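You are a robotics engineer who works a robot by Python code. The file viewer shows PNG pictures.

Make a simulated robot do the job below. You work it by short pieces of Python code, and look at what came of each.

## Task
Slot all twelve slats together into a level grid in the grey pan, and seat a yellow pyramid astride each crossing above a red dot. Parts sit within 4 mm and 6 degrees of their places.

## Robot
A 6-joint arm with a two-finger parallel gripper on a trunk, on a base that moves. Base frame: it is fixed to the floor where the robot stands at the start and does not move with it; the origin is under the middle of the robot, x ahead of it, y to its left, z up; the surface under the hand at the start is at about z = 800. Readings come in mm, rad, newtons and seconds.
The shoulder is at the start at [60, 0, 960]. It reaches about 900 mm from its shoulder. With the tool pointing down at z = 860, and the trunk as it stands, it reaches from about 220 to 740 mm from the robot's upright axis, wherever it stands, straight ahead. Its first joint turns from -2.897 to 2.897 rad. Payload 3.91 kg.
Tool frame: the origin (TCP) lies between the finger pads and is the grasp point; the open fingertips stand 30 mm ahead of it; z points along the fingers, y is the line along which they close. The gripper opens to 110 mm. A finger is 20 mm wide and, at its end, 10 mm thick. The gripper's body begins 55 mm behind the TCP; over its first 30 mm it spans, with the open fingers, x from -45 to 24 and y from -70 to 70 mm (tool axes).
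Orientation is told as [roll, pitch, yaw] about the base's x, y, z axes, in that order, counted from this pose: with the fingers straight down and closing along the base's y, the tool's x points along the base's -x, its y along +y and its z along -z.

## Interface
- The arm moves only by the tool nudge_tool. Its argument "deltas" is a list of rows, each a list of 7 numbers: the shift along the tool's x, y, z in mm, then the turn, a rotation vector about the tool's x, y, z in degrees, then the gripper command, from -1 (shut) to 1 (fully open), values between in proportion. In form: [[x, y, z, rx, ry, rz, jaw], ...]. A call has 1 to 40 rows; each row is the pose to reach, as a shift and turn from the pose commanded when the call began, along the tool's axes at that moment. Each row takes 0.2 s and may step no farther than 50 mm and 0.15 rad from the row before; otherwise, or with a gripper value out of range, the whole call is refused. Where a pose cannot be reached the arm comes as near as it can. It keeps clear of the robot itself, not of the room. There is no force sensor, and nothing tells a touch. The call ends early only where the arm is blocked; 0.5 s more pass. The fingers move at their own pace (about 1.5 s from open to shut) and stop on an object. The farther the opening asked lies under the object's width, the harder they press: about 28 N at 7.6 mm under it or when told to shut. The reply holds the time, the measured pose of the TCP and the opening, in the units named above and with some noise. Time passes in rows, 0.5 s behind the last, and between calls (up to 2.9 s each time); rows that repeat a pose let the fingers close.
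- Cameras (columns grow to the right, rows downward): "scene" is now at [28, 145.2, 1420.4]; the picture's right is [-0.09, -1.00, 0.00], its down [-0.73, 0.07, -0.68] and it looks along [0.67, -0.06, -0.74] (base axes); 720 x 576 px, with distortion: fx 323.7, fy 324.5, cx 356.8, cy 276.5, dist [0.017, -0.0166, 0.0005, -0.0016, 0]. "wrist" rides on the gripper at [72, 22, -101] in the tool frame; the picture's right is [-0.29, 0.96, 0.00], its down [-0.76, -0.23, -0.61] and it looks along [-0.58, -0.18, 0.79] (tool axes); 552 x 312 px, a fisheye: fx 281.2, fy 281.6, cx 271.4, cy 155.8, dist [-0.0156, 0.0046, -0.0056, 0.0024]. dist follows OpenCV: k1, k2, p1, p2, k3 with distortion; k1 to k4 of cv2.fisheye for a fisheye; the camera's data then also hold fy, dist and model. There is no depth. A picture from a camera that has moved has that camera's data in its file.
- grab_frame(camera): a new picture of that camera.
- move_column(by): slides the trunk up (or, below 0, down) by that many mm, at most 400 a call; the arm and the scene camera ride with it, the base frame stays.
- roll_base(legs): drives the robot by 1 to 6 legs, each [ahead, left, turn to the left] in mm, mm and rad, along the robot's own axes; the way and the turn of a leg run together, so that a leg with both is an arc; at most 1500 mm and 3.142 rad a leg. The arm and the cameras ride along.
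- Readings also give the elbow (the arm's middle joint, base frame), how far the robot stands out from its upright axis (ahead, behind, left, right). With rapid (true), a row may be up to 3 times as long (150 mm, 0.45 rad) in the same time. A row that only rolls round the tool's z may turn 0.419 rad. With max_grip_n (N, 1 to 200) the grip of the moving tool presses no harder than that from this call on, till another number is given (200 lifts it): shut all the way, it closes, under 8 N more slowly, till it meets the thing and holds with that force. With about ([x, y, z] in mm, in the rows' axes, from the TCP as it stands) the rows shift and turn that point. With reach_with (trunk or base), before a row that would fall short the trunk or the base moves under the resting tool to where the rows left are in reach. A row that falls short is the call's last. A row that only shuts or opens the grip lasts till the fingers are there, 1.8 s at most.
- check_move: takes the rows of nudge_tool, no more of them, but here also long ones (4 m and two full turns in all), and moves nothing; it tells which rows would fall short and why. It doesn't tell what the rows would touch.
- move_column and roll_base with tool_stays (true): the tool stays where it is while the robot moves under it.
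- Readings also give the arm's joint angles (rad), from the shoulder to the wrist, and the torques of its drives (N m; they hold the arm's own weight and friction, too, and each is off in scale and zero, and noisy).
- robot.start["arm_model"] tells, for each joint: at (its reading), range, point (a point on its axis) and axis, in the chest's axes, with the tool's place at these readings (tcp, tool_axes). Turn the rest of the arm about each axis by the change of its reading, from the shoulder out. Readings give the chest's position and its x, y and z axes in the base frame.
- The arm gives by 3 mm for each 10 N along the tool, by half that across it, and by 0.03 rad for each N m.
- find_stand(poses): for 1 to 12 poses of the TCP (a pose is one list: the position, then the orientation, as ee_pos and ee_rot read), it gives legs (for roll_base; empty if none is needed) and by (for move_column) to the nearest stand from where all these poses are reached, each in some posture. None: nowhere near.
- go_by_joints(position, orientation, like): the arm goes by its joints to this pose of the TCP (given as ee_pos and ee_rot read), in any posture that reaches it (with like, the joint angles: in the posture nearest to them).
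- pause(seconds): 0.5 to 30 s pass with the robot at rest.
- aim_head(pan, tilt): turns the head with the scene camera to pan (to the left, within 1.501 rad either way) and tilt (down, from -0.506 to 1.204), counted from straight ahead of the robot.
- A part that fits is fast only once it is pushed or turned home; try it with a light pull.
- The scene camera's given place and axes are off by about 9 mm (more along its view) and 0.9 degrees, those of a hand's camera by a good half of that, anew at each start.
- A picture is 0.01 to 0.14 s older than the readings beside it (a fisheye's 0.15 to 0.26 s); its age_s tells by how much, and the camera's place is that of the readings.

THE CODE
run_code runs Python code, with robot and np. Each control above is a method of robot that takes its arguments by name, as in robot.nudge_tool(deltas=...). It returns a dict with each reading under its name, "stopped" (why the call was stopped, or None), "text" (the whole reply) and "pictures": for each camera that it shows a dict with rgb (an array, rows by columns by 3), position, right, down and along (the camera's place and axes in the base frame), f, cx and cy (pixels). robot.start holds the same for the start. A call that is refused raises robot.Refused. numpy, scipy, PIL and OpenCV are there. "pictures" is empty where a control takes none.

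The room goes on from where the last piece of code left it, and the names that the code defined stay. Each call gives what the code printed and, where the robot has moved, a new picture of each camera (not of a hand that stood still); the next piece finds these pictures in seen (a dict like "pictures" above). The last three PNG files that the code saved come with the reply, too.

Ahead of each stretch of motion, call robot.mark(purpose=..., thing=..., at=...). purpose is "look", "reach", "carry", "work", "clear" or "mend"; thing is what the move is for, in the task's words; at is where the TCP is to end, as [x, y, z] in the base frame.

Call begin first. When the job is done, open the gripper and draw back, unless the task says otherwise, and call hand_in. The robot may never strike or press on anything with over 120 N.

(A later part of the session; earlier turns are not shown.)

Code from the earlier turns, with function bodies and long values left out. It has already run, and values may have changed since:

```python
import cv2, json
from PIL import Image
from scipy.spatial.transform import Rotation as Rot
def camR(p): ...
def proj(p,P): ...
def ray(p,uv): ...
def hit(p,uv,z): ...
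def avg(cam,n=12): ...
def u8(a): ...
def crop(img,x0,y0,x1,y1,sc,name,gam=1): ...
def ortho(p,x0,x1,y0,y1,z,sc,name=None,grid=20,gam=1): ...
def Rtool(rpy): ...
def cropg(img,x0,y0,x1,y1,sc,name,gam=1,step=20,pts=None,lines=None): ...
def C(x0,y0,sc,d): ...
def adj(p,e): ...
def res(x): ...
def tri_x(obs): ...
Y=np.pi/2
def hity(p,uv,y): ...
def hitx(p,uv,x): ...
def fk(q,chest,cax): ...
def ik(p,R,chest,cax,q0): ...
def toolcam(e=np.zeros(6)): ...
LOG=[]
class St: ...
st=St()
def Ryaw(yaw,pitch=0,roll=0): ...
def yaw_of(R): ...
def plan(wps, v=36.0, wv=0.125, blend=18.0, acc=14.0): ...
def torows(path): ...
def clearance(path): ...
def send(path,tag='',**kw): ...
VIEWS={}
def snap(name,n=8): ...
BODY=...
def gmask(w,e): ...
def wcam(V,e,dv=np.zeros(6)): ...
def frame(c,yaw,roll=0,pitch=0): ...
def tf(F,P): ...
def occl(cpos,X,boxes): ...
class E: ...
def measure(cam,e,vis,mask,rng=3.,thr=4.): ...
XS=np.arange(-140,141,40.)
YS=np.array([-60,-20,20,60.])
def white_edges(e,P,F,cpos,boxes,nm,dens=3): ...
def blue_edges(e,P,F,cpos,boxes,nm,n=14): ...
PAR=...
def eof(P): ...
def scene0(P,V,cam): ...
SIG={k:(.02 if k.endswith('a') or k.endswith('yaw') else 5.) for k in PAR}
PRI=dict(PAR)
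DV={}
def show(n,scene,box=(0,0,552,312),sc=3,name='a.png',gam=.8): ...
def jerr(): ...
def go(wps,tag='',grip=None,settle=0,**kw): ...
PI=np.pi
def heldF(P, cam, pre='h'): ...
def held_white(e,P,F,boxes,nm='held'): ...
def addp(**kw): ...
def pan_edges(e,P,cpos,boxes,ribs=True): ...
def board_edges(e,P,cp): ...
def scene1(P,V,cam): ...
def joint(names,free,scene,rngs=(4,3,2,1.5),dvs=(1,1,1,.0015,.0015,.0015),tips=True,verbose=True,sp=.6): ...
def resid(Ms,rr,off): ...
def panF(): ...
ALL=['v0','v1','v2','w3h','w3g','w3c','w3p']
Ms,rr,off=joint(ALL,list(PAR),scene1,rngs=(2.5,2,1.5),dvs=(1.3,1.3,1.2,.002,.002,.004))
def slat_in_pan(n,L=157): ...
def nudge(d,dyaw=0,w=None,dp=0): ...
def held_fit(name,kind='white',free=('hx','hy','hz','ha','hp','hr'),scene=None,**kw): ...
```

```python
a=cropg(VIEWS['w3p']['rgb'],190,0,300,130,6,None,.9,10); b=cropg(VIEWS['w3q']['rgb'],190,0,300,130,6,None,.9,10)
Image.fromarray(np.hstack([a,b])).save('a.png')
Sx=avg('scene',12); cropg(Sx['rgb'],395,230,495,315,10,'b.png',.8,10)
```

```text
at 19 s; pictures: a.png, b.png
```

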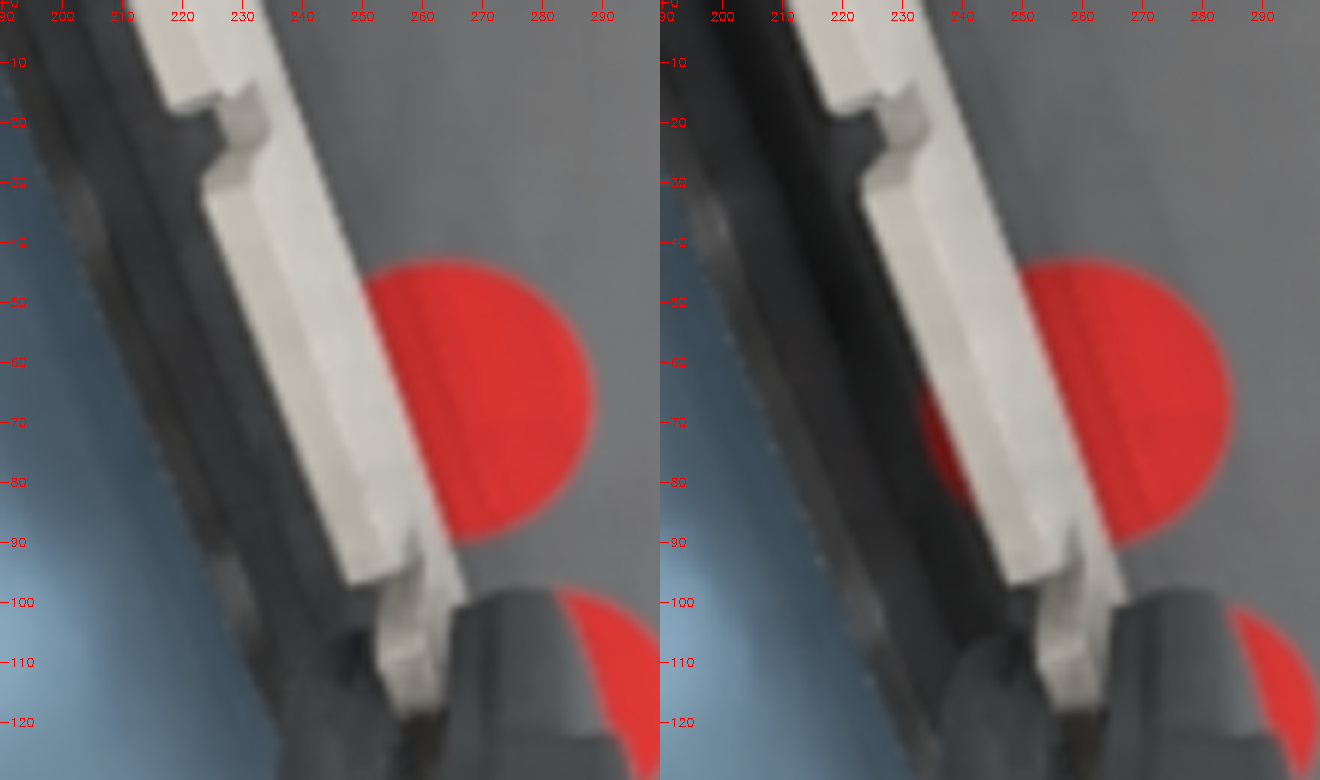

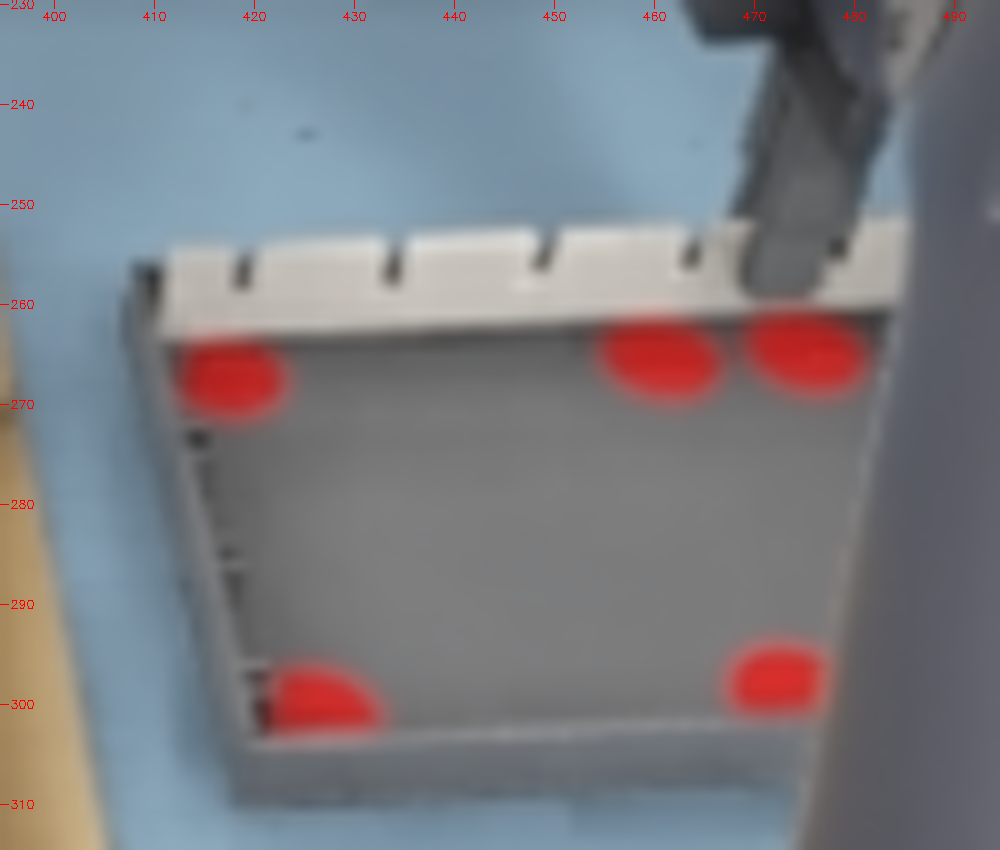

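```python
def gmask(w,e):
    m=np.zeros((312,552),np.uint8); cv2.fillPoly(m,[BODY.astype(np.int32)],1); tc=toolcam(e)
    yy,xx=np.mgrid[:312,:552]; m[np.hypot(xx-271.4,yy-155.8)>297]=1
    m=cv2.dilate(m,np.ones((7,7),np.uint8)); m2=np.zeros_like(m)
    for s_ in (-1,1):
        for (za,zb,ta,tb) in ((30.5,8,9.5,10.5),(9,-55,15,21)):
            P=np.array([[x,s_*(w/2+t),z] for x in(-9.8,9.8) for z,tt in ((za,ta),(zb,tb)) for t in (0,tt)]); P=np.concatenate([P,(P[:,None]+P[None]).reshape(-1,3)/2])
            cv2.fillConvexPoly(m2,cv2.convexHull(np.int32(np.round(proj(tc,P)))),1)
    m|=cv2.dilate(m2,np.ones((5,5),np.uint8)); m[:2]=1; m[-3:]=1; m[:,:3]=1; m[:,-3:]=1
    return m
def held_white(e,P,F,boxes,nm='held'):
    h=P['wt']/2; k=P['pitch']/40; xs=XS*k; g=P['wg']/2; L=P['wL']/2
    a=np.r_[-L,xs+g]; b=np.r_[xs-g,L]
    for u,v in list(zip(a,b))[5:7]:
        e.seg(F,[u,h,0],[v,h,0],[0,-1,0],'lum',nm+'t',16,.08)
        e.seg(F,[u,-h,0],[u,h,0],[1,0,0],'lum',nm+'e',5,.3)
    e.seg(F,[15,-h,-P['H']],[80,-h,-P['H']],[0,1,0],'lum',nm+'b',30,.02)
    boxes.append((F,[-L,-h,-P['H']],[L,h,0]))
def wait():
    rr=robot.pause(seconds=.5); st.r=rr; st.q=rr['joint angles']
    print('pause t',rr['t'],'ee-cmd',(np.array(rr['ee_pos'])-st.p).round(1),'rot',(Rot.from_matrix(Rtool(rr['ee_rot'])@st.R.T).as_rotvec()*1e3).round(1),'w',rr['width'])
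def held_fit(name,kind='white',free=('hx','hy','hz','ha','hp','hr'),scene=None,new=True,**kw):
    if new:
        V=snap(name,12); V.update(whites=[],blues=[],held=kind,noboard=True); V.update(kw); print('jerr',jerr()[0])
        DV[name]=np.array([0,0,0,0,0,.0018])
    joint([name],[],scene or scene1,rngs=(5,3,2),tips=False,dvs=(2,2,2,.002,.002,.008),verbose=False)
    return joint([name],list(free),scene or scene1,rngs=(2.5,2,1.5),tips=False,dvs=(2,2,2,.002,.002,.008))
PAR.update(hx=-2.7,hz=15.6); PRI.update(hx=-2.7,hz=15.8); SIG['hz']=.7
resid(*held_fit('w3q',new=False)); print(slat_in_pan('w3q'))
wait()
resid(*held_fit('w3r')); print(slat_in_pan('w3r'))
```

```text
hx -2.74±0.14, hy -0.12±0.09, hz 15.58±0.39, ha 0.0004±0.0009, hp -0.0006±0.0029, hr -0.0006±0.0023
w3q 232 med|r| 0.14 dv [ 0.6  0.6 -0.   0.1 -0.5  1.4] true-cmd [1.49 1.81 0.05] [-4.4  3.1  5.3] sd [0.19 0.15 0.22 1.82 1.5  1.11]
{'dot': (93, 0.14, 0.13), 'heldb': (23, 0.07, 0.12), 'helde': (9, -0.01, 0.18), 'heldt': (19, 0.08, 0.04), 'panin': (44, -0.18, 0.23), 'panout': (44, 0.13, 0.14)}
[[-157.103   58.426  825.481]
 [  -0.096   59.96   825.086]
 [ 156.912   61.494  824.691]]
pause t 19.5 ee-cmd [ 2.   1.7 -1.4] rot [-3.   1.   2.8] w 3.4
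w3r camTCP-cmd [0.83 1.31 0.07] rot [-4.5  3.6  4. ] fk-cmd [ 0.6 -0.3  1. ]
jerr [ 2. -0. -2.  2.  4. -6.]
hx -2.73±0.16, hy -0.13±0.09, hz 15.55±0.41, ha 0.0004±0.0009, hp -0.0006±0.0029, hr -0.0004±0.0022
w3r 231 med|r| 0.14 dv [ 0.5  0.5 -0.   0.2 -0.6  1.1] true-cmd [1.34 1.76 0.05] [-4.4  3.   5.1] sd [0.19 0.15 0.22 1.82 1.5  1.11]
{'dot': (94, 0.15, 0.17), 'heldb': (23, 0.0, 0.11), 'helde': (8, -0.03, 0.18), 'heldt': (19, 0.07, 0.04), 'panin': (43, -0.17, 0.22), 'panout': (44, 0.1, 0.14)}
[[-157.231   58.42   825.493]
 [  -0.228   59.926  825.11 ]
 [ 156.776   61.433  824.727]]
at 20 s; pictures: scene, wrist
```

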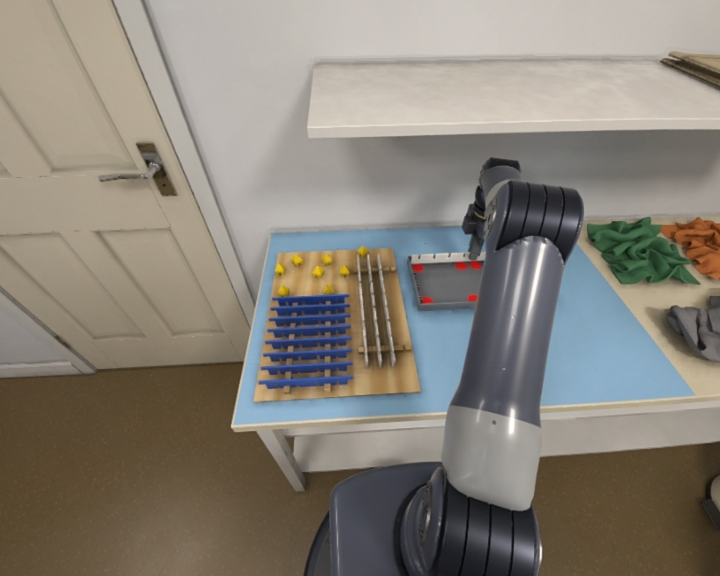

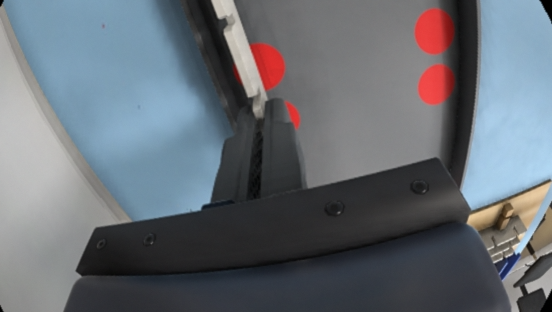

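```python
send([nudge([0.1,0,-.7],-.005),nudge([0.2,0,-1.4],-.0096),nudge([0.2,0,-1.4],-.0096)],'align')
resid(*held_fit('w3s')); print(slat_in_pan('w3s'))
```

```text
align 3 rows t 20.2 cmd [872.1 237.2 867.3] -3.1414 ee-cmd [ 1.2  1.5 -0.2] rot [-2.  -6.   4.4] w 3.4 tq [-0.19, -21.56, 0.19, -5.31, 0.21, 0.07, 0.0] cl 40 {"joints allow a turn about the tool's z of": [4.887, -1.047]}
w3s camTCP-cmd [0.95 2.83 0.22] rot [-3.9 -5.5  4.6] fk-cmd [-0.1  0.   1.4]
jerr [-3. -2. -0. -7.  2. -1.]
hx -2.71±0.14, hy -0.13±0.09, hz 15.49±0.39, ha 0.0004±0.0009, hp -0.0007±0.0029, hr -0.0003±0.0022
w3s 234 med|r| 0.12 dv [ 0.1 -1.1  0.7 -0.6  1.6  2.9] true-cmd [1.04 1.77 0.93] [-4.5 -3.9  7.6] sd [0.18 0.15 0.21 1.83 1.48 1.07]
{'dot': (94, 0.14, 0.16), 'heldb': (23, 0.01, 0.1), 'helde': (9, 0.0, 0.15), 'heldt': (19, 0.07, 0.05), 'panin': (44, -0.17, 0.19), 'panout': (45, 0.12, 0.14)}
[[-156.986   59.568  823.912]
 [   0.002   59.963  824.629]
 [ 156.99    60.358  825.347]]
at 20 s; pictures: scene, wrist
```

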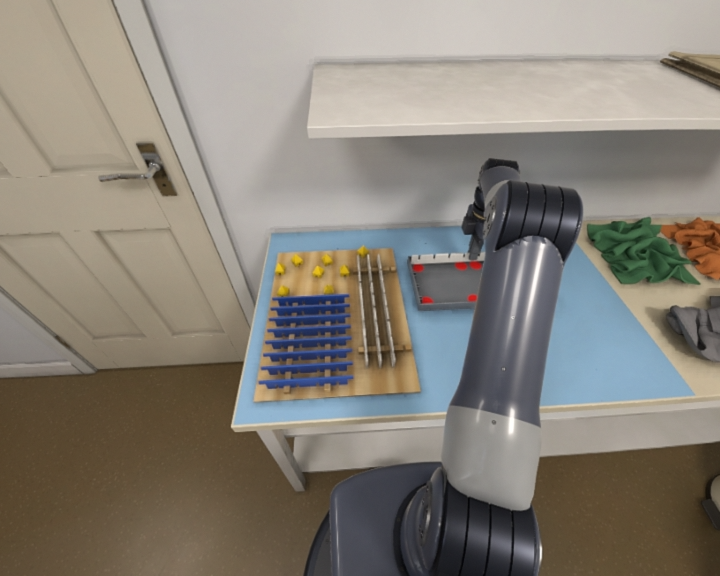

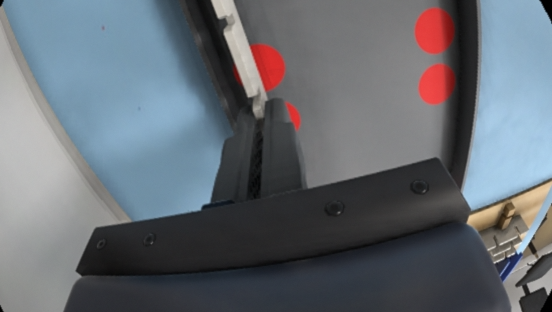

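```python
send([nudge([0,0,0],-.002),nudge([0,0,0],-.004),nudge([0,0,0],-.004)],'align')
resid(*held_fit('w3t')); print(slat_in_pan('w3t'))
```

```text
align 3 rows t 21.0 cmd [872.1 237.2 867.3] 3.1378 ee-cmd [ 1.6  1.2 -0.6] rot [-4.   2.   2.2] w 3.4 tq [0.5, -22.87, 0.24, -6.51, 0.08, 0.07, 0.03] cl 40 {"joints allow a turn about the tool's z of": [4.887, -1.047]}
w3t camTCP-cmd [ 1.02  1.75 -2.3 ] rot [-6.6  4.8  3.1] fk-cmd [ 0.3 -0.7  0.5]
jerr [ 1. -0. -1.  2.  5. -3.]
hx -2.68±0.13, hy -0.15±0.09, hz 15.44±0.38, ha 0.0004±0.0009, hp -0.0008±0.0029, hr -0.0004±0.0022
w3t 234 med|r| 0.13 dv [ 0.  -0.2  1.4 -0.2 -1.2  0.3] true-cmd [ 1.05  1.54 -0.9 ] [-6.8  3.6  3.4] sd [0.18 0.14 0.21 1.81 1.47 1.09]
{'dot': (94, 0.13, 0.13), 'heldb': (23, 0.02, 0.08), 'helde': (10, 0.02, 0.17), 'heldt': (19, 0.09, 0.07), 'panin': (45, -0.17, 0.21), 'panout': (43, 0.09, 0.21)}
[[-157.296   60.556  823.3  ]
 [  -0.299   59.666  822.874]
 [ 156.698   58.776  822.447]]
at 21 s; pictures: scene, wrist
```

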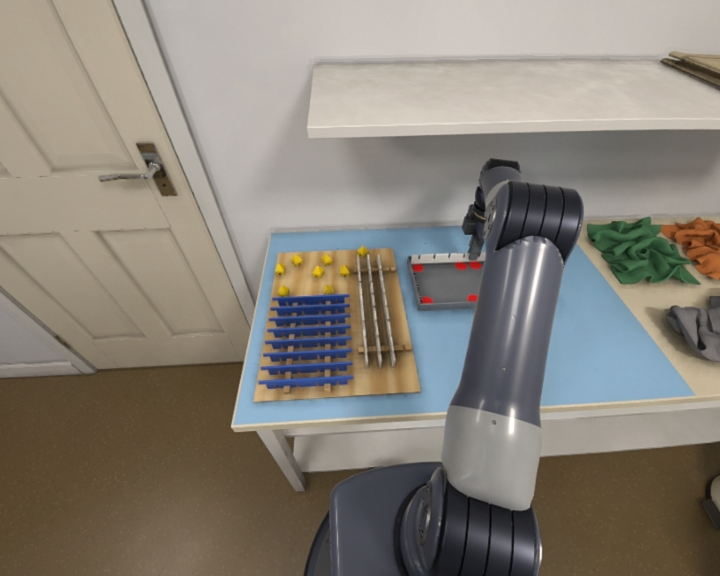

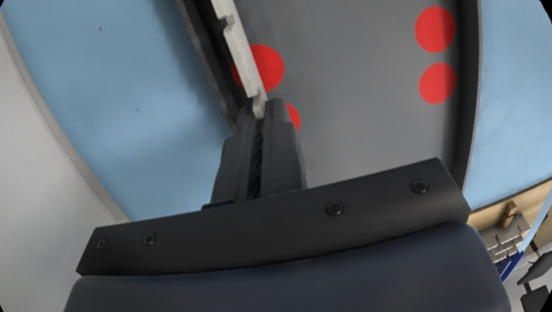

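```python
def devs():
    r_=st.r; return np.array(r_['ee_pos'])-st.p, Rot.from_matrix(Rtool(r_['ee_rot'])@st.R.T).as_rotvec()*1e3, np.array(r_['joint torques'])
send([nudge([0.2,0.1,-2.5],.001),nudge([0.3,0.1,-5],.002)],'down5')
d,rv_,tq=devs()
if d[2]<1.2 and abs(rv_[1]-2)<5:
    go([nudge([0,0,850.8-st.p[2]])+(6,)],'seat',settle=1)
resid(*held_fit('w3u')); print(slat_in_pan('w3u'))
```

```text
down5 2 rows t 21.9 cmd [872.4 237.3 862.3] 3.1398 ee-cmd [ 1.4  0.2 -2.1] rot [-2.   2.   0.2] w 3.4 tq [-0.11, -22.17, 0.14, -6.5, -0.02, 0.1, 0.04] cl 41 {"joints allow a turn about the tool's z of": [4.887, -1.047]}
seat 4 rows t 22.7 cmd [872.4 237.3 850.8] 3.1398 ee-cmd [3.3 0.2 0.5] rot [-5.   1.   2.2] w 3.4 tq [0.14, -21.49, 0.17, -6.31, 0.14, -0.24, -0.05] cl 45 {"joints allow a turn about the tool's z of": [4.887, -1.047]}
w3u camTCP-cmd [ 2.52  0.69 -0.64] rot [-5.9  2.8  1.5] fk-cmd [ 1.7 -0.9 -0.2]
jerr [ 3.  4. -7. -0. 10. -3.]
hx -2.69±0.13, hy -0.20±0.09, hz 15.32±0.39, ha 0.0005±0.0009, hp -0.0010±0.0029, hr -0.0002±0.0022
w3u 218 med|r| 0.15 dv [-0.1  0.6  2.3 -0.  -1.4  1. ] true-cmd [2.46 1.3  1.62] [-6.   1.3  2.5] sd [0.17 0.12 0.21 1.8  1.42 1.1 ]
{'dot': (85, 0.13, 0.11), 'heldb': (23, -0.02, 0.08), 'helde': (10, 0.03, 0.19), 'heldt': (19, 0.08, 0.08), 'panin': (46, -0.2, 0.22), 'panout': (35, 0.12, 0.22)}
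[[-155.48    60.3    809.051]
 [   1.52    59.601  808.997]
 [ 158.52    58.902  808.944]]
at 23 s; pictures: scene, wrist
```

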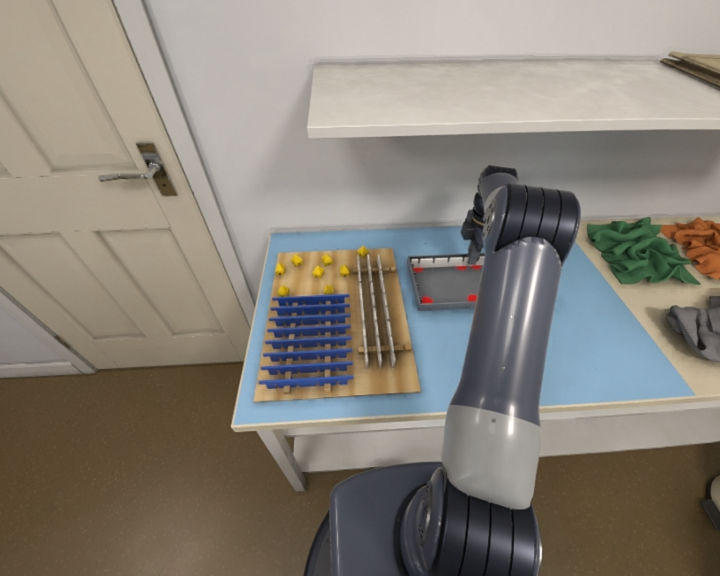

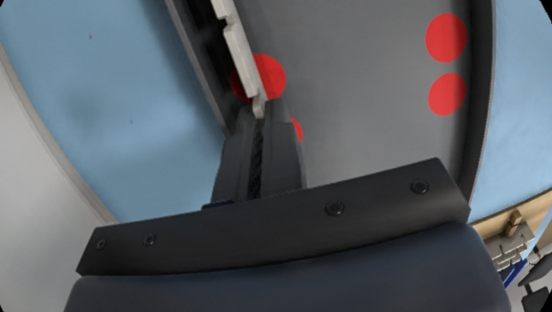

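```python
wait()
resid(*held_fit('w3v')); print(slat_in_pan('w3v')); print(st.r['joint torques'])
show('w3v',scene1,(160,0,330,150),7)
```

```text
pause t 23.2 ee-cmd [3.3 0.3 0.5] rot [-5.   3.   0.2] w 3.4
w3v camTCP-cmd [ 2.51  0.81 -0.63] rot [-5.4  2.8  1.9] fk-cmd [ 1.9 -0.3  1. ]
jerr [ 3.  2. -7. -0.  8. -3.]
hx -2.69±0.13, hy -0.20±0.09, hz 15.31±0.39, ha 0.0005±0.0009, hp -0.0010±0.0029, hr 0.0000±0.0022
w3v 216 med|r| 0.14 dv [ 0.   1.   0.8 -0.1 -1.   1.5] true-cmd [2.54 1.79 0.17] [-5.5  1.7  3.4] sd [0.17 0.12 0.22 1.82 1.41 1.12]
{'dot': (84, 0.13, 0.12), 'heldb': (23, -0.0, 0.08), 'helde': (10, 0.03, 0.19), 'heldt': (19, 0.08, 0.09), 'panin': (45, -0.2, 0.21), 'panout': (35, 0.14, 0.35)}
[[-155.421   60.678  807.664]
 [   1.582   60.13   807.554]
 [ 158.586   59.582  807.444]]
[0.21, -21.97, 0.13, -6.12, 0.1, -0.25, 0.01]
at 23 s; pictures: scene, wrist, a.png
```

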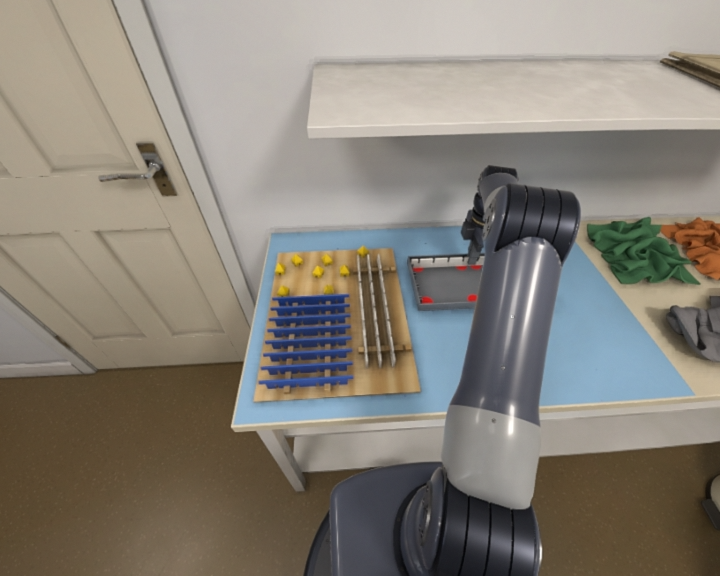

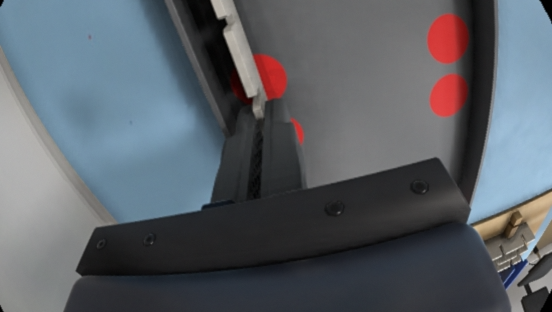

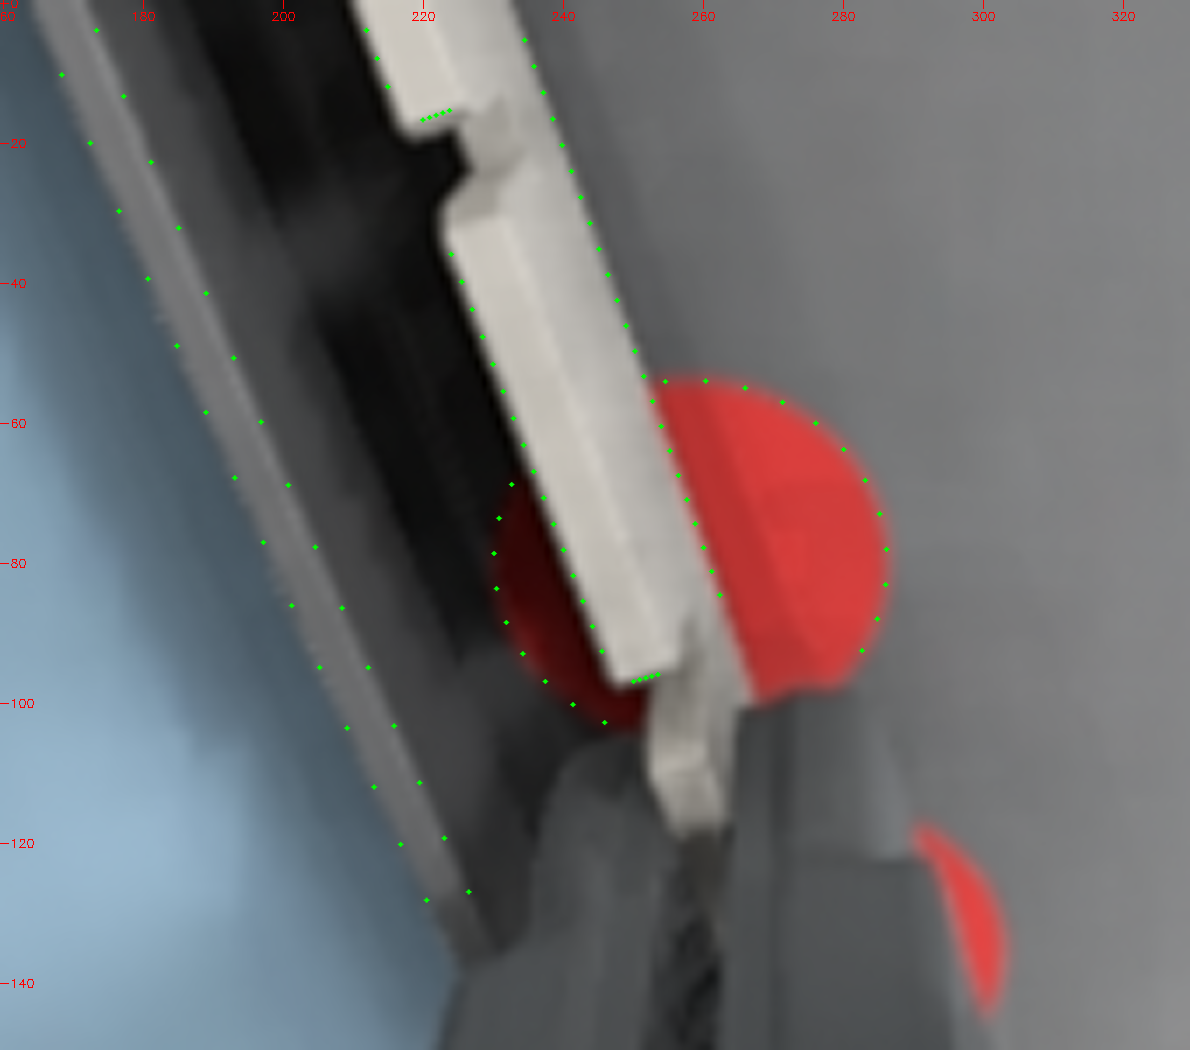

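```python
def held_white(e,P,F,boxes,nm='held'):
    h=P['wt']/2; k=P['pitch']/40; xs=XS*k; g=P['wg']/2; L=P['wL']/2
    a=np.r_[-L,xs+g]; b=np.r_[xs-g,L]
    for u,v in list(zip(a,b))[5:7]:
        e.seg(F,[u,h,0],[v,h,0],[0,-1,0],'lum',nm+'t',16,.08)
    u=a[5]; e.seg(F,[u,-h,0],[u,h,0],[1,0,0],'lum',nm+'e',8,.25)
    v=b[5]; e.seg(F,[v,-h,0],[v,h,0],[-1,0,0],'lum',nm+'f',5,.3)
    e.seg(F,[15,-h,-P['H']],[80,-h,-P['H']],[0,1,0],'lum',nm+'b',30,.02)
    boxes.append((F,[-L,-h,-P['H']],[L,h,0]))
PAR['wg']=PRI['wg']=6.8; PAR['hx']=PRI['hx']=-3.1; SIG['hz']=2
ALL=['v0','v1','v2','w3h','w3g','w3c','w3p','w3r','w3t','w3v']
Ms,rr,off=joint(ALL,list(PAR),scene1,rngs=(2,1.5),dvs=(1.3,1.3,1.2,.002,.002,.004))
resid(Ms[-1:],rr,off[-2:]); print(slat_in_pan('w3v'))
V=VIEWS['w3c']; cam=wcam(V,eof(PAR),DV['w3c'])
def planeview(cam,F,x0,x1,z0,z1,y,sc,name=None,gam=.8):
    xs=x0+(np.arange(int((x1-x0)*sc))+.5)/sc; zs=z1-(np.arange(int((z1-z0)*sc))+.5)/sc; X,Z=np.meshgrid(xs,zs)
    uv=proj(cam,tf(F,np.stack([X.ravel(),np.full(X.size,y),Z.ravel()],1))).astype(np.float32)
    im=cv2.remap(np.float32(cam['rgb']),uv[:,0].reshape(X.shape),uv[:,1].reshape(X.shape),cv2.INTER_CUBIC); im=u8(255*(np.clip(im,0,255)/255)**gam).copy()
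    for x in np.arange(np.ceil(x0/5)*5,x1,5): a=int((x-x0)*sc); cv2.line(im,(a,0),(a,8),(255,0,0)); cv2.putText(im,str(int(x)),(a-10,20),0,.4,(255,0,0))
    for z in np.arange(np.ceil(z0/5)*5,z1,5): a=int((z1-z)*sc); cv2.line(im,(0,a),(8,a),(255,0,0)); cv2.putText(im,str(int(z)),(10,a+4),0,.4,(255,0,0))
    if name: Image.fromarray(im).save(name)
    return im
cam=wcam(VIEWS['w3g'],eof(PAR),DV['w3g'])
planeview(cam,frame([PAR['b7x'],PAR['b7y'],PAR['bz']],PAR['b7a']),0,100,-36,6,-PAR['bt']/2,12,'a.png',.6)
planeview(cam,frame([PAR['w0x'],PAR['w0y'],PAR['wz']],PAR['w0a']),-70,40,-36,6,-PAR['wt']/2,11,'b.png')
```

```text
px 870.89±0.48, py 178.64±0.49, pyaw 0.0050±0.0014, pL 328.62±0.63, pW 168.82±0.32, pt 3.32±0.05, pzr 826.08±0.75, zt 800.37±0.79, pzf 804.85±0.76, dr 16.08±0.04, pitch 39.93±0.07, wt 4.29±0.06, wg 7.26±0.24, wL 318.21±1.24, H 28.28±0.73, bt 4.67±0.07, bL 182.95±0.55, wz 833.48±0.81, bz 833.47±0.85, Bx 509.66±0.56, By 107.24±0.61, Byaw 0.0052±0.0018, BL 328.78±0.72, BW 428.24±1.15, zB 803.57±0.90, w0x 570.34±0.49, w0y 107.69±0.51, w0a 1.5759±0.0018, w1x 598.28±0.47, w1y 107.83±0.50, w1a 1.5756±0.0018, w2x 626.32±0.45, w2y 107.89±0.49, w2a 1.5755±0.0019, w3x 654.16±0.44, w3y 108.14±0.46, w3a 1.5753±0.0020, b0x 451.58±0.84, b0y -82.43±0.67, b0a 0.0045±0.0034, b1x 450.65±0.78, b1y -52.61±0.63, b1a 0.0051±0.0031, b2x 450.78±0.70, b2y -22.63±0.60, b2a 0.0056±0.0026, b3x 450.60±0.67, b3y 7.31±0.58, b3a 0.0050±0.0023, b4x 450.39±0.76, b4y 37.08±0.57, b4a 0.0055±0.0024, b5x 450.16±0.68, b5y 66.96±0.57, b5a 0.0049±0.0023, b6x 449.99±0.70, b6y 96.96±0.58, b6a 0.0057±0.0025, b7x 449.86±0.71, b7y 126.87±0.60, b7a 0.0067±0.0026, e0 3.20±0.21, e1 2.20±0.41, e2 -2.04±0.57, e3 0.0057±0.0009, e4 -0.0003±0.0011, e5 -0.0037±0.0011, fa 9.35±0.13, fz 30.35±0.61, hx -3.22±0.28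, hy -0.08±0.14, hz 15.24±0.95, ha 0.0003±0.0009, hp -0.0004±0.0029, hr 0.0007±0.0029, rg 5.51±0.21, rt 2.72±0.16, rl 8.11±0.22, rz 822.12±0.77, pze 825.66±0.76, pte 3.45±0.16
v0 317 med|r| 0.1 dv [ 0.4  0.3 -0.1 -1.1 -0.1  2.5]  sd 
v1 510 med|r| 0.12 dv [ 0.9 -1.2  1.1 -0.4  2.2  1.3]  sd 
v2 604 med|r| 0.12 dv [-0.5  2.5 -1.8 -1.3  0.9  1.6] true-cmd [ 0.37  3.32 -1.91] [-0.3  0.9  1.7] sd 
w3h 422 med|r| 0.14 dv [-1.2  1.3  0.   2.4  0.6  3.3] true-cmd [-1.84  0.94  0.1 ] [-2.6  3.7 -0.4] sd 
w3g 365 med|r| 0.09 dv [-1.  -3.7 -0.9  1.2 -1.2  2.1] true-cmd [-1.43 -2.1  -0.58] [2.7 2.3 3.1] sd 
w3c 254 med|r| 0.19 dv [ 0.5 -0.9 -0.4  1.1 -1.3 -7.7] true-cmd [ 0.08 -1.06 -0.42] [ -0.6   2.8 -11.2] sd 
w3p 229 med|r| 0.08 dv [-0.1  0.1  0.1 -0.3 -0.6 -6.9] true-cmd [ 1.46  1.37 -1.38] [-3.8  2.5 -4.6] sd 
w3r 237 med|r| 0.08 dv [ 0.5  0.1 -0.3  0.1 -0.3  0.8] true-cmd [ 1.3   1.43 -0.19] [-4.4  3.4  4.8] sd 
w3t 238 med|r| 0.09 dv [-0.  -0.5  1.2 -0.4 -0.9  0.1] true-cmd [ 1.01  1.24 -1.14] [-7.   3.9  3.2] sd 
w3v 221 med|r| 0.13 dv [ 0.1  0.7  0.6 -0.2 -0.6  1. ] true-cmd [ 2.56  1.51 -0.03] [-5.6  2.2  3. ] sd 
tips [ 0.1  0.2 -0.1  0.4 -0.4 -0.1  0.  -0.2]
{'dot': (85, 0.04, 0.1), 'heldb': (24, -0.23, 0.07), 'helde': (8, 0.07, 0.17), 'heldf': (5, -0.07, 0.05), 'heldt': (19, 0.33, 0.08), 'panin': (45, -0.12, 0.19), 'panout': (35, 0.12, 0.39)}
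[[-155.942   60.599  807.521]
 [   1.061   60.049  807.251]
 [ 158.064   59.499  806.982]]
at 23 s; pictures: a.png, b.png
```

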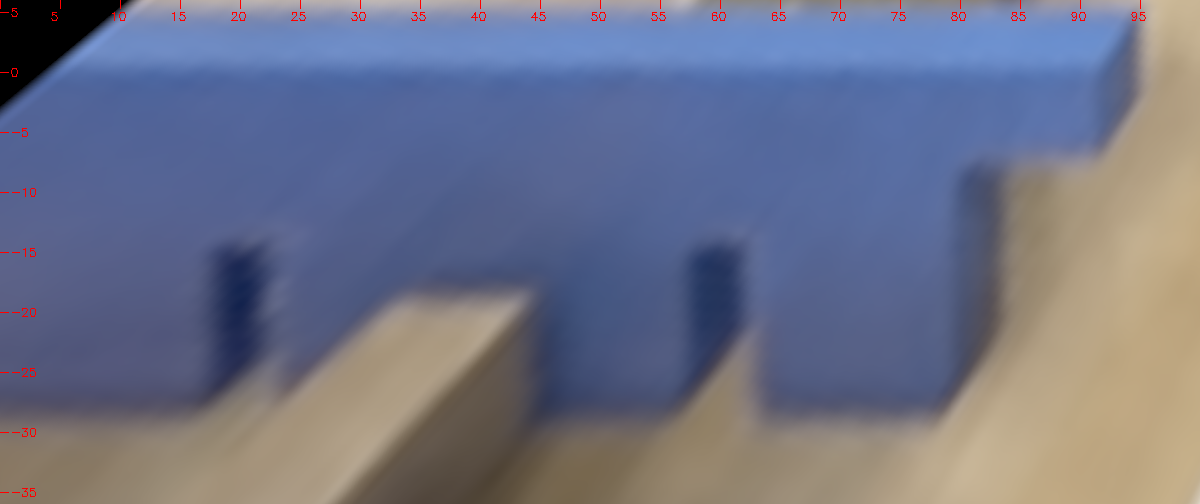

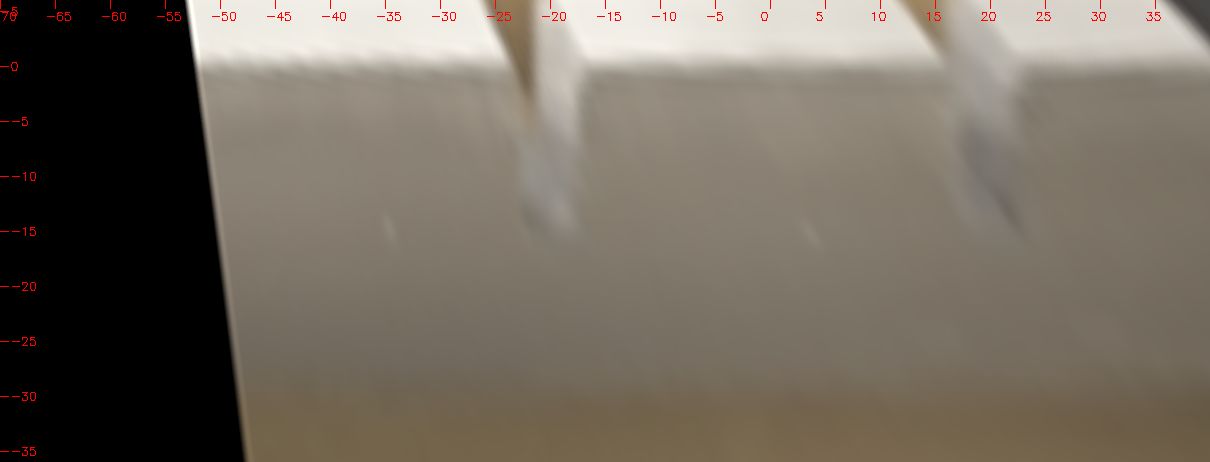

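```python
for n in ('w3r','w3t','w3v'): print(n,slat_in_pan(n).round(2).tolist())
robot.mark(purpose="clear",thing="white slat 1",at=[871.4,237.3,878])
a=nudge([-1,0,0]); send([a,(a[0],a[1],11.)],'release')
def pick_white(i,k):
    x,y,yaw=PAR[f'w{i}x']+1.2,PAR[f'w{i}y']+.5,PAR[f'w{i}a']
    robot.mark(purpose="reach",thing=f"white slat {k}",at=[x,y,850])
    go([nudge([0,0,882-st.p[2]])+(22,),([x,y,884],Ryaw(yaw),17),([x,y,850],Ryaw(yaw),17,14)],f'to w{i}',blend=14,wv=.14,grip=0)
pick_white(2,2)
```

```text
w3r [[-157.75, 58.32, 825.48], [-0.75, 59.88, 825.0], [156.26, 61.44, 824.53]]
w3t [[-157.87, 60.46, 823.19], [-0.87, 59.63, 822.65], [156.13, 58.8, 822.12]]
w3v [[-155.94, 60.6, 807.52], [1.06, 60.05, 807.25], [158.06, 59.5, 806.98]]
release 2 rows t 24.0 cmd [871.4 237.3 850.8] 3.1398 ee-cmd [ 2.5  0.2 -1.3] rot [1.  1.  0.2] w 11.1 tq [0.06, -22.69, 0.21, -6.24, 0.02, 0.09, -0.03] cl 49 {"joints allow a turn about the tool's z of": [4.887, -1.047]}
to w2 18 rows t 28.3 cmd [627.5 108.4 850. ] 1.5755 ee-cmd [-0.6  0.4 -0.6] rot [-3.  -1.   0.5] w 3.2 tq [1.25, -14.86, 0.16, -4.95, -0.1, -0.04, -0.12] cl 27 {"joints allow a turn about the tool's z of": [2.793, -2.967]}
at 28 s; pictures: scene, wrist
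```

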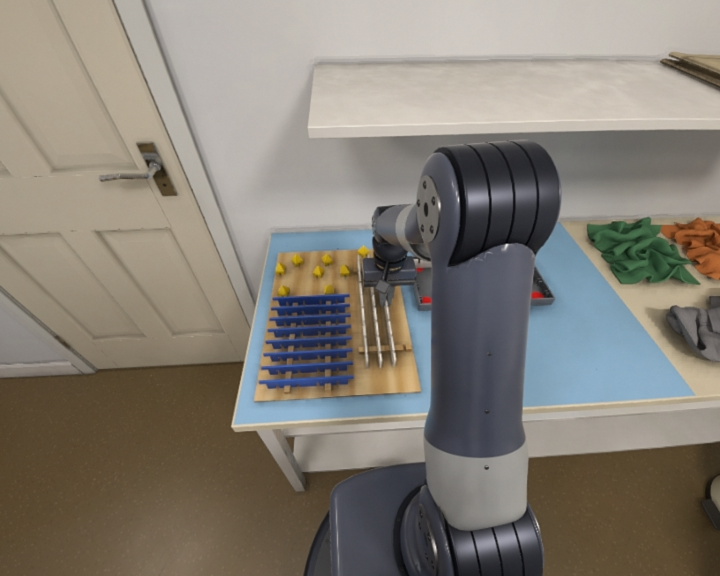

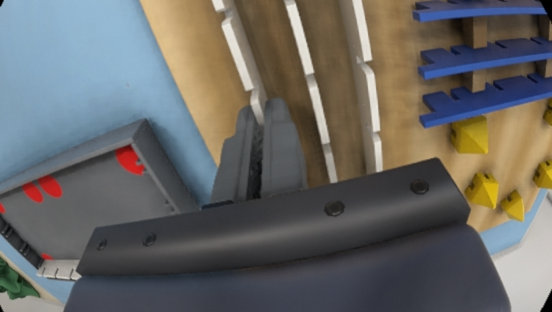

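```python
addp(gz=(835,1.5))
for j in range(4): addp(**{f'g{j}x':(0,1.5),f'g{j}y':(0,.5),f'g{j}a':(0,.003)})
for i in range(8): addp(**{f'c{i}x':(0,1),f'c{i}y':(0,1),f'c{i}a':(0,.008),f'c{i}z':(0,2),f'c{i}p':(0,.02)})
def gF(P,j):
    Fp=frame([P['px'],P['py'],0],P['pyaw']); return frame(tf(Fp,[P[f'g{j}x'],YS[j]*P['pitch']/40+P[f'g{j}y'],P['gz']]),P['pyaw']+P[f'g{j}a'])
def cF(P,i):
    Fp=frame([P['px'],P['py'],0],P['pyaw']); return frame(tf(Fp,[XS[i]*P['pitch']/40+P[f'c{i}x'],P[f'c{i}y'],P['gz']+P[f'c{i}z']]),P['pyaw']+Y+P[f'c{i}a'],0,P[f'c{i}p'])
def scene1(P,V,cam):
    e=E(); boxes=[]; cp=cam['position']
    if not V.get('nopan'): pan_edges(e,P,cp,boxes)
    if not V.get('noboard'): board_edges(e,P,cp)
    for i in V.get('whites',range(4)): white_edges(e,P,frame([P[f'w{i}x'],P[f'w{i}y'],P['wz']],P[f'w{i}a']),cp,boxes,f'w{i}')
    for i in V.get('blues',range(8)): blue_edges(e,P,frame([P[f'b{i}x'],P[f'b{i}y'],P['bz']],P[f'b{i}a']),cp,boxes,f'b{i}')
    for j in V.get('gs',[]): white_edges(e,P,gF(P,j),cp,boxes,f'g{j}',5)
    for i in V.get('cs',[]): blue_edges(e,P,cF(P,i),cp,boxes,f'c{i}',24)
    if V.get('held')=='white': held_white(e,P,heldF(P,cam),boxes)
    if V.get('held')=='blue': held_blue(e,P,heldF(P,cam),boxes)
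    return e.done(),boxes
SIG['hz']=.8
def inhand_white(name,rest):
    V=snap(name,6); V.update(whites=rest,blues=[5,6,7],w=4)
    joint([name],[],scene1,rngs=(5,3,2),tips=False,dvs=(2,2,2,.003,.003,.008))
    return V
def rack_to_hand(name,c):
    cam=wcam(VIEWS[name],eof(PAR),DV[name]); h=(np.array(c)-cam['pt'])@cam['Rt']; print('in hand',h.round(2))
    PAR.update(hx=h[0],hz=h[2],hy=0,ha=0,hp=0,hr=0); PRI.update(hx=h[0],hz=h[2]); return h
inhand_white('w2g',[0,1,2]); rack_to_hand('w2g',[PAR['w2x'],PAR['w2y'],PAR['wz']])
def carry_white(j,k,off=(1.4,1.4,.004)):
    t=tf(panF(),[0,YS[j]*PAR['pitch']/40-.2,0]); x,y=t[0]-PAR['hx']-off[0],t[1]-off[1]; R=Ryaw(PI+PAR['pyaw']-.0025-off[2]); zh=859.7+PAR['hz']
    robot.mark(purpose="carry",thing=f"white slat {k}",at=[t[0]-PAR['hx'],t[1],851])
    go([nudge([0,0,20])+(14,),nudge([0,0,44]),([x,y,892],R,0),([x,y,zh],R,0,12)],'carry',blend=12,wv=.14); wait()
carry_white(2,2)
resid(*held_fit('w2p',gs=[3],free=('hx','hy','hz','ha','hp','hr','g3x','g3y','g3a','gz'))); print(slat_in_pan('w2p'))
show('w2p',scene1)
```

```text
w2g camTCP-cmd [ 0.62  0.03 -0.23] rot [-4.9  3.6  0.9] fk-cmd [ 0.1 -1.2 -0. ]
w2g 347 med|r| 0.16 dv [-1.5 -0.7  0.5  1.2 -1.4  2.5] true-cmd [-0.91 -0.71  0.3 ] [-3.8  2.1  3.4] sd [0.05 0.07 0.11 1.11 0.45 0.34]
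in hand [-0.27  0.25 16.82]
carry 17 rows t 31.9 cmd [869.7 197.  876.5] 3.14 ee-cmd [ 1.8 -1.7 -0.2] rot [ 3. -7. -3.] w 3.2 tq [0.01, -20.03, 0.15, -6.45, 0.0, -0.02, -0.02] cl 26 {"joints allow a turn about the tool's z of": [4.887, -1.047]}
pause t 32.4 ee-cmd [ 1.7 -1.5 -0. ] rot [ 3. -7. -3.] w 3.2
w2p camTCP-cmd [0.35 0.75 0.6 ] rot [ 0.9 -3.  -3.7] fk-cmd [-0.2 -1.7  0.1]
jerr [ -0.  -8.  14.  -3. -12.   4.]
hx -0.15±0.14, hy -0.06±0.10, hz 16.14±0.42, ha 0.0000±0.0010, hp 0.0000±0.0030, hr 0.0017±0.0023, g3x 0.60±0.44, g3y 0.26±0.39, g3a -0.0006±0.0021, gz 835.30±0.84
w2p 261 med|r| 0.11 dv [ 1.3 -0.6 -0.8  0.6 -1.3  4.3] true-cmd [ 1.65  0.15 -0.21] [ 1.5 -4.3  0.6] sd [0.15 0.17 0.11 1.77 1.62 1.05]
{'dot': (84, 0.02, 0.12), 'g3': (26, -0.02, 0.09), 'g3e': (3, -0.05, 0.99), 'heldb': (22, -0.08, 0.06), 'helde': (8, 0.16, 0.16), 'heldf': (5, 0.15, 0.06), 'heldt': (17, -0.06, 0.06), 'panin': (49, 0.34, 0.33), 'panout': (47, -0.16, 0.49)}
[[-156.426   19.604  831.228]
 [   0.561   18.69   831.89 ]
 [ 157.549   17.775  832.552]]
at 32 s; pictures: scene, wrist, a.png
```

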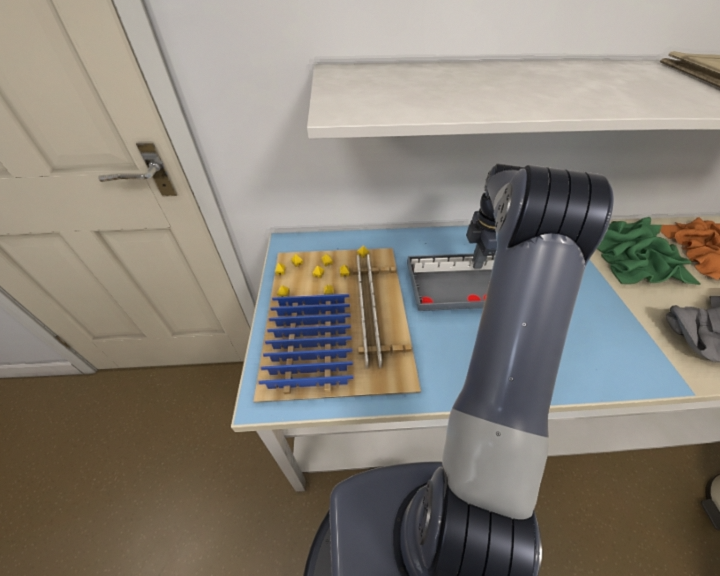

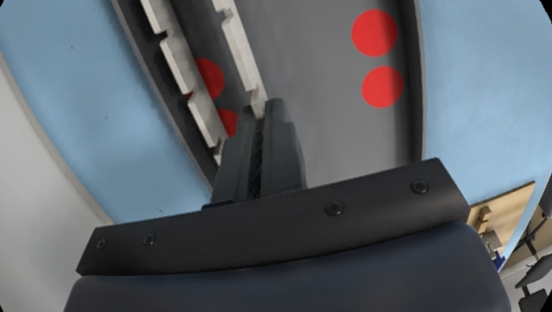

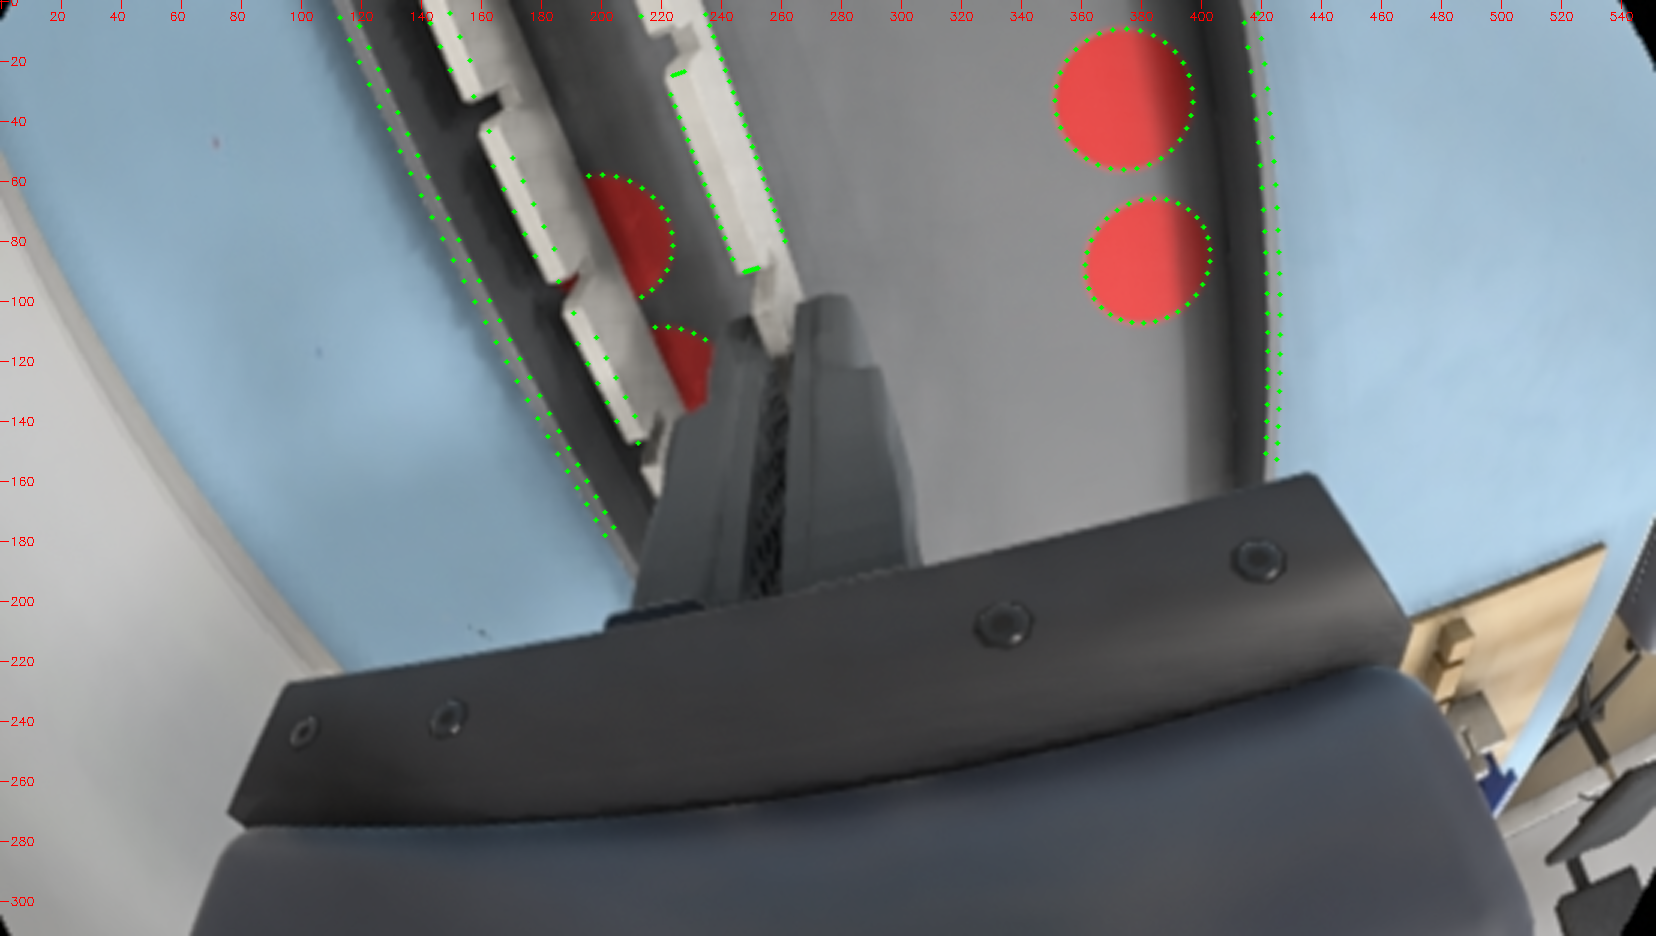

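```python
def werr(n,j):
    X=slat_in_pan(n); ty=YS[j]*PAR['pitch']/40-.2
    return np.array([.4-X[1,0],ty-X[1,1]]),-.0025-(X[2,1]-X[0,1])/314,X
def align_white(n,j,zb,name,gs):
    d,a,X=werr(n,j); dz=min(zb-X[:,2].min(),0); print('corr',d.round(2),round(a*1e3,1),round(dz,1))
    send([nudge([*(d*.7),dz*.4],a*.7),nudge([*d,dz],a)],'align'); wait()
    held_fit(name,gs=gs); d,a,X=werr(name,j); print(X.round(2).tolist(),'err',d.round(2),round(a*1e3,1))
align_white('w2p',2,826.6,'w2q',[3])
```

```text
corr [-0.16  1.08] 3.3 -4.6
align 2 rows t 33.3 cmd [869.5 198.1 871.9] -3.1398 ee-cmd [ 3.5 -1.7 -0.3] rot [-0.   3.   2.8] w 3.2 tq [-0.56, -21.19, 0.08, -5.76, 0.0, -0.07, -0.04] cl 36 {"joints allow a turn about the tool's z of": [4.887, -1.047]}
pause t 33.8 ee-cmd [ 3.1 -2.1 -0.3] rot [2.  0.  4.8] w 3.2
w2q camTCP-cmd [ 0.21 -0.18 -0.49] rot [ 0.1 -0.1  2.4] fk-cmd [ 0.5 -3.   0.7]
jerr [ 3. -9. 14. -0. -7. -5.]
hx -0.11±0.14, hy -0.06±0.10, hz 16.02±0.42, ha 0.0000±0.0010, hp -0.0000±0.0030, hr 0.0011±0.0023
w2q 259 med|r| 0.11 dv [ 1.4 -0.4  0.4  0.5 -0.7  1.9] true-cmd [ 1.63 -0.53 -0.11] [ 0.6 -0.8  4.3] sd [0.13 0.14 0.1  1.58 1.53 0.96]
[[-156.73, 18.85, 827.35], [0.27, 19.02, 827.48], [157.27, 19.2, 827.61]] err [0.13 0.75] -3.6
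at 34 s; pictures: scene, wrist
```

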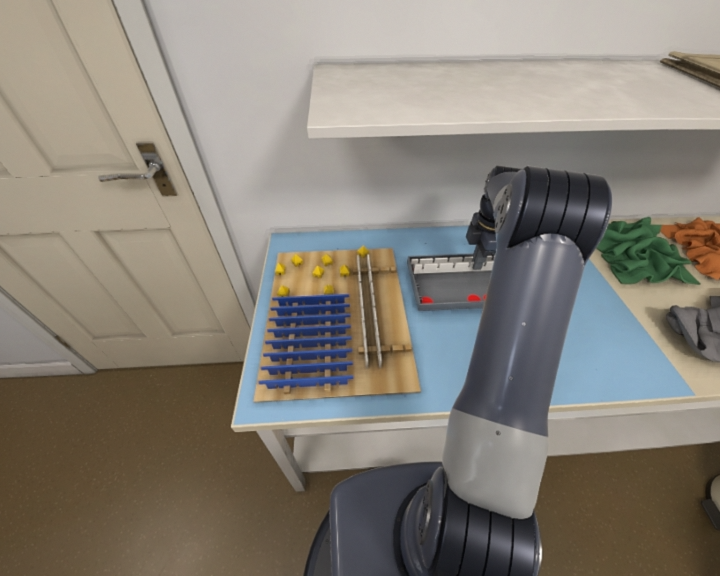

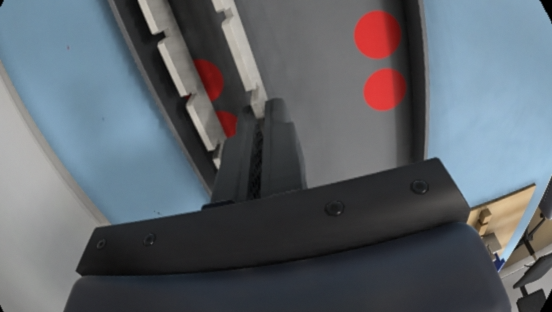

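```python
def enter_white(n,j,zb,name,gs):
    d,a,X=werr(n,j); dz=min(zb-X[1,2],0); print('corr',d.round(2),round(a*1e3,1),round(dz,1))
    send([nudge([*d,dz*.1],a),nudge([*d,dz*.4],a),nudge([*d,dz],a)],'enter'); wait()
    held_fit(name,gs=gs); d,a,X=werr(name,j); print(X.round(2).tolist(),'err',d.round(2),round(a*1e3,1),st.r['joint torques'])
enter_white('w2q',2,822.8,'w2r',[3])
```

```text
corr [0.13 0.75] -3.6 -4.7
enter 3 rows t 34.7 cmd [869.6 198.8 867.2] 3.1398 ee-cmd [ 1.3 -1.7  0.5] rot [ 1.   3.  -3.8] w 3.2 tq [-0.06, -19.89, 0.16, -6.1, -0.01, 0.04, -0.09] cl 38 {"joints allow a turn about the tool's z of": [4.887, -1.047]}
pause t 35.2 ee-cmd [ 1.3 -1.6  0.5] rot [ 0.   3.  -1.8] w 3.2
w2r camTCP-cmd [1.62 1.36 1.07] rot [ 0.3  6.4 -3.1] fk-cmd [ 0.3 -1.1  1.3]
jerr [ 3. -5.  4.  5. -0. -2.]
hx -0.14±0.14, hy -0.06±0.10, hz 16.03±0.42, ha 0.0000±0.0010, hp -0.0000±0.0030, hr 0.0008±0.0023
w2r 254 med|r| 0.1 dv [ 0.1 -0.7 -0.4  0.5 -1.3  1.8] true-cmd [1.72 0.61 0.63] [ 0.8  5.2 -1.3] sd [0.13 0.13 0.1  1.56 1.53 0.96]
[[-156.79, 22.19, 824.34], [0.21, 20.92, 823.53], [157.2, 19.65, 822.72]] err [ 0.19 -1.15] 5.6 [0.19, -20.21, 0.19, -5.78, -0.03, -0.04, -0.05]
at 35 s; pictures: scene, wrist
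```

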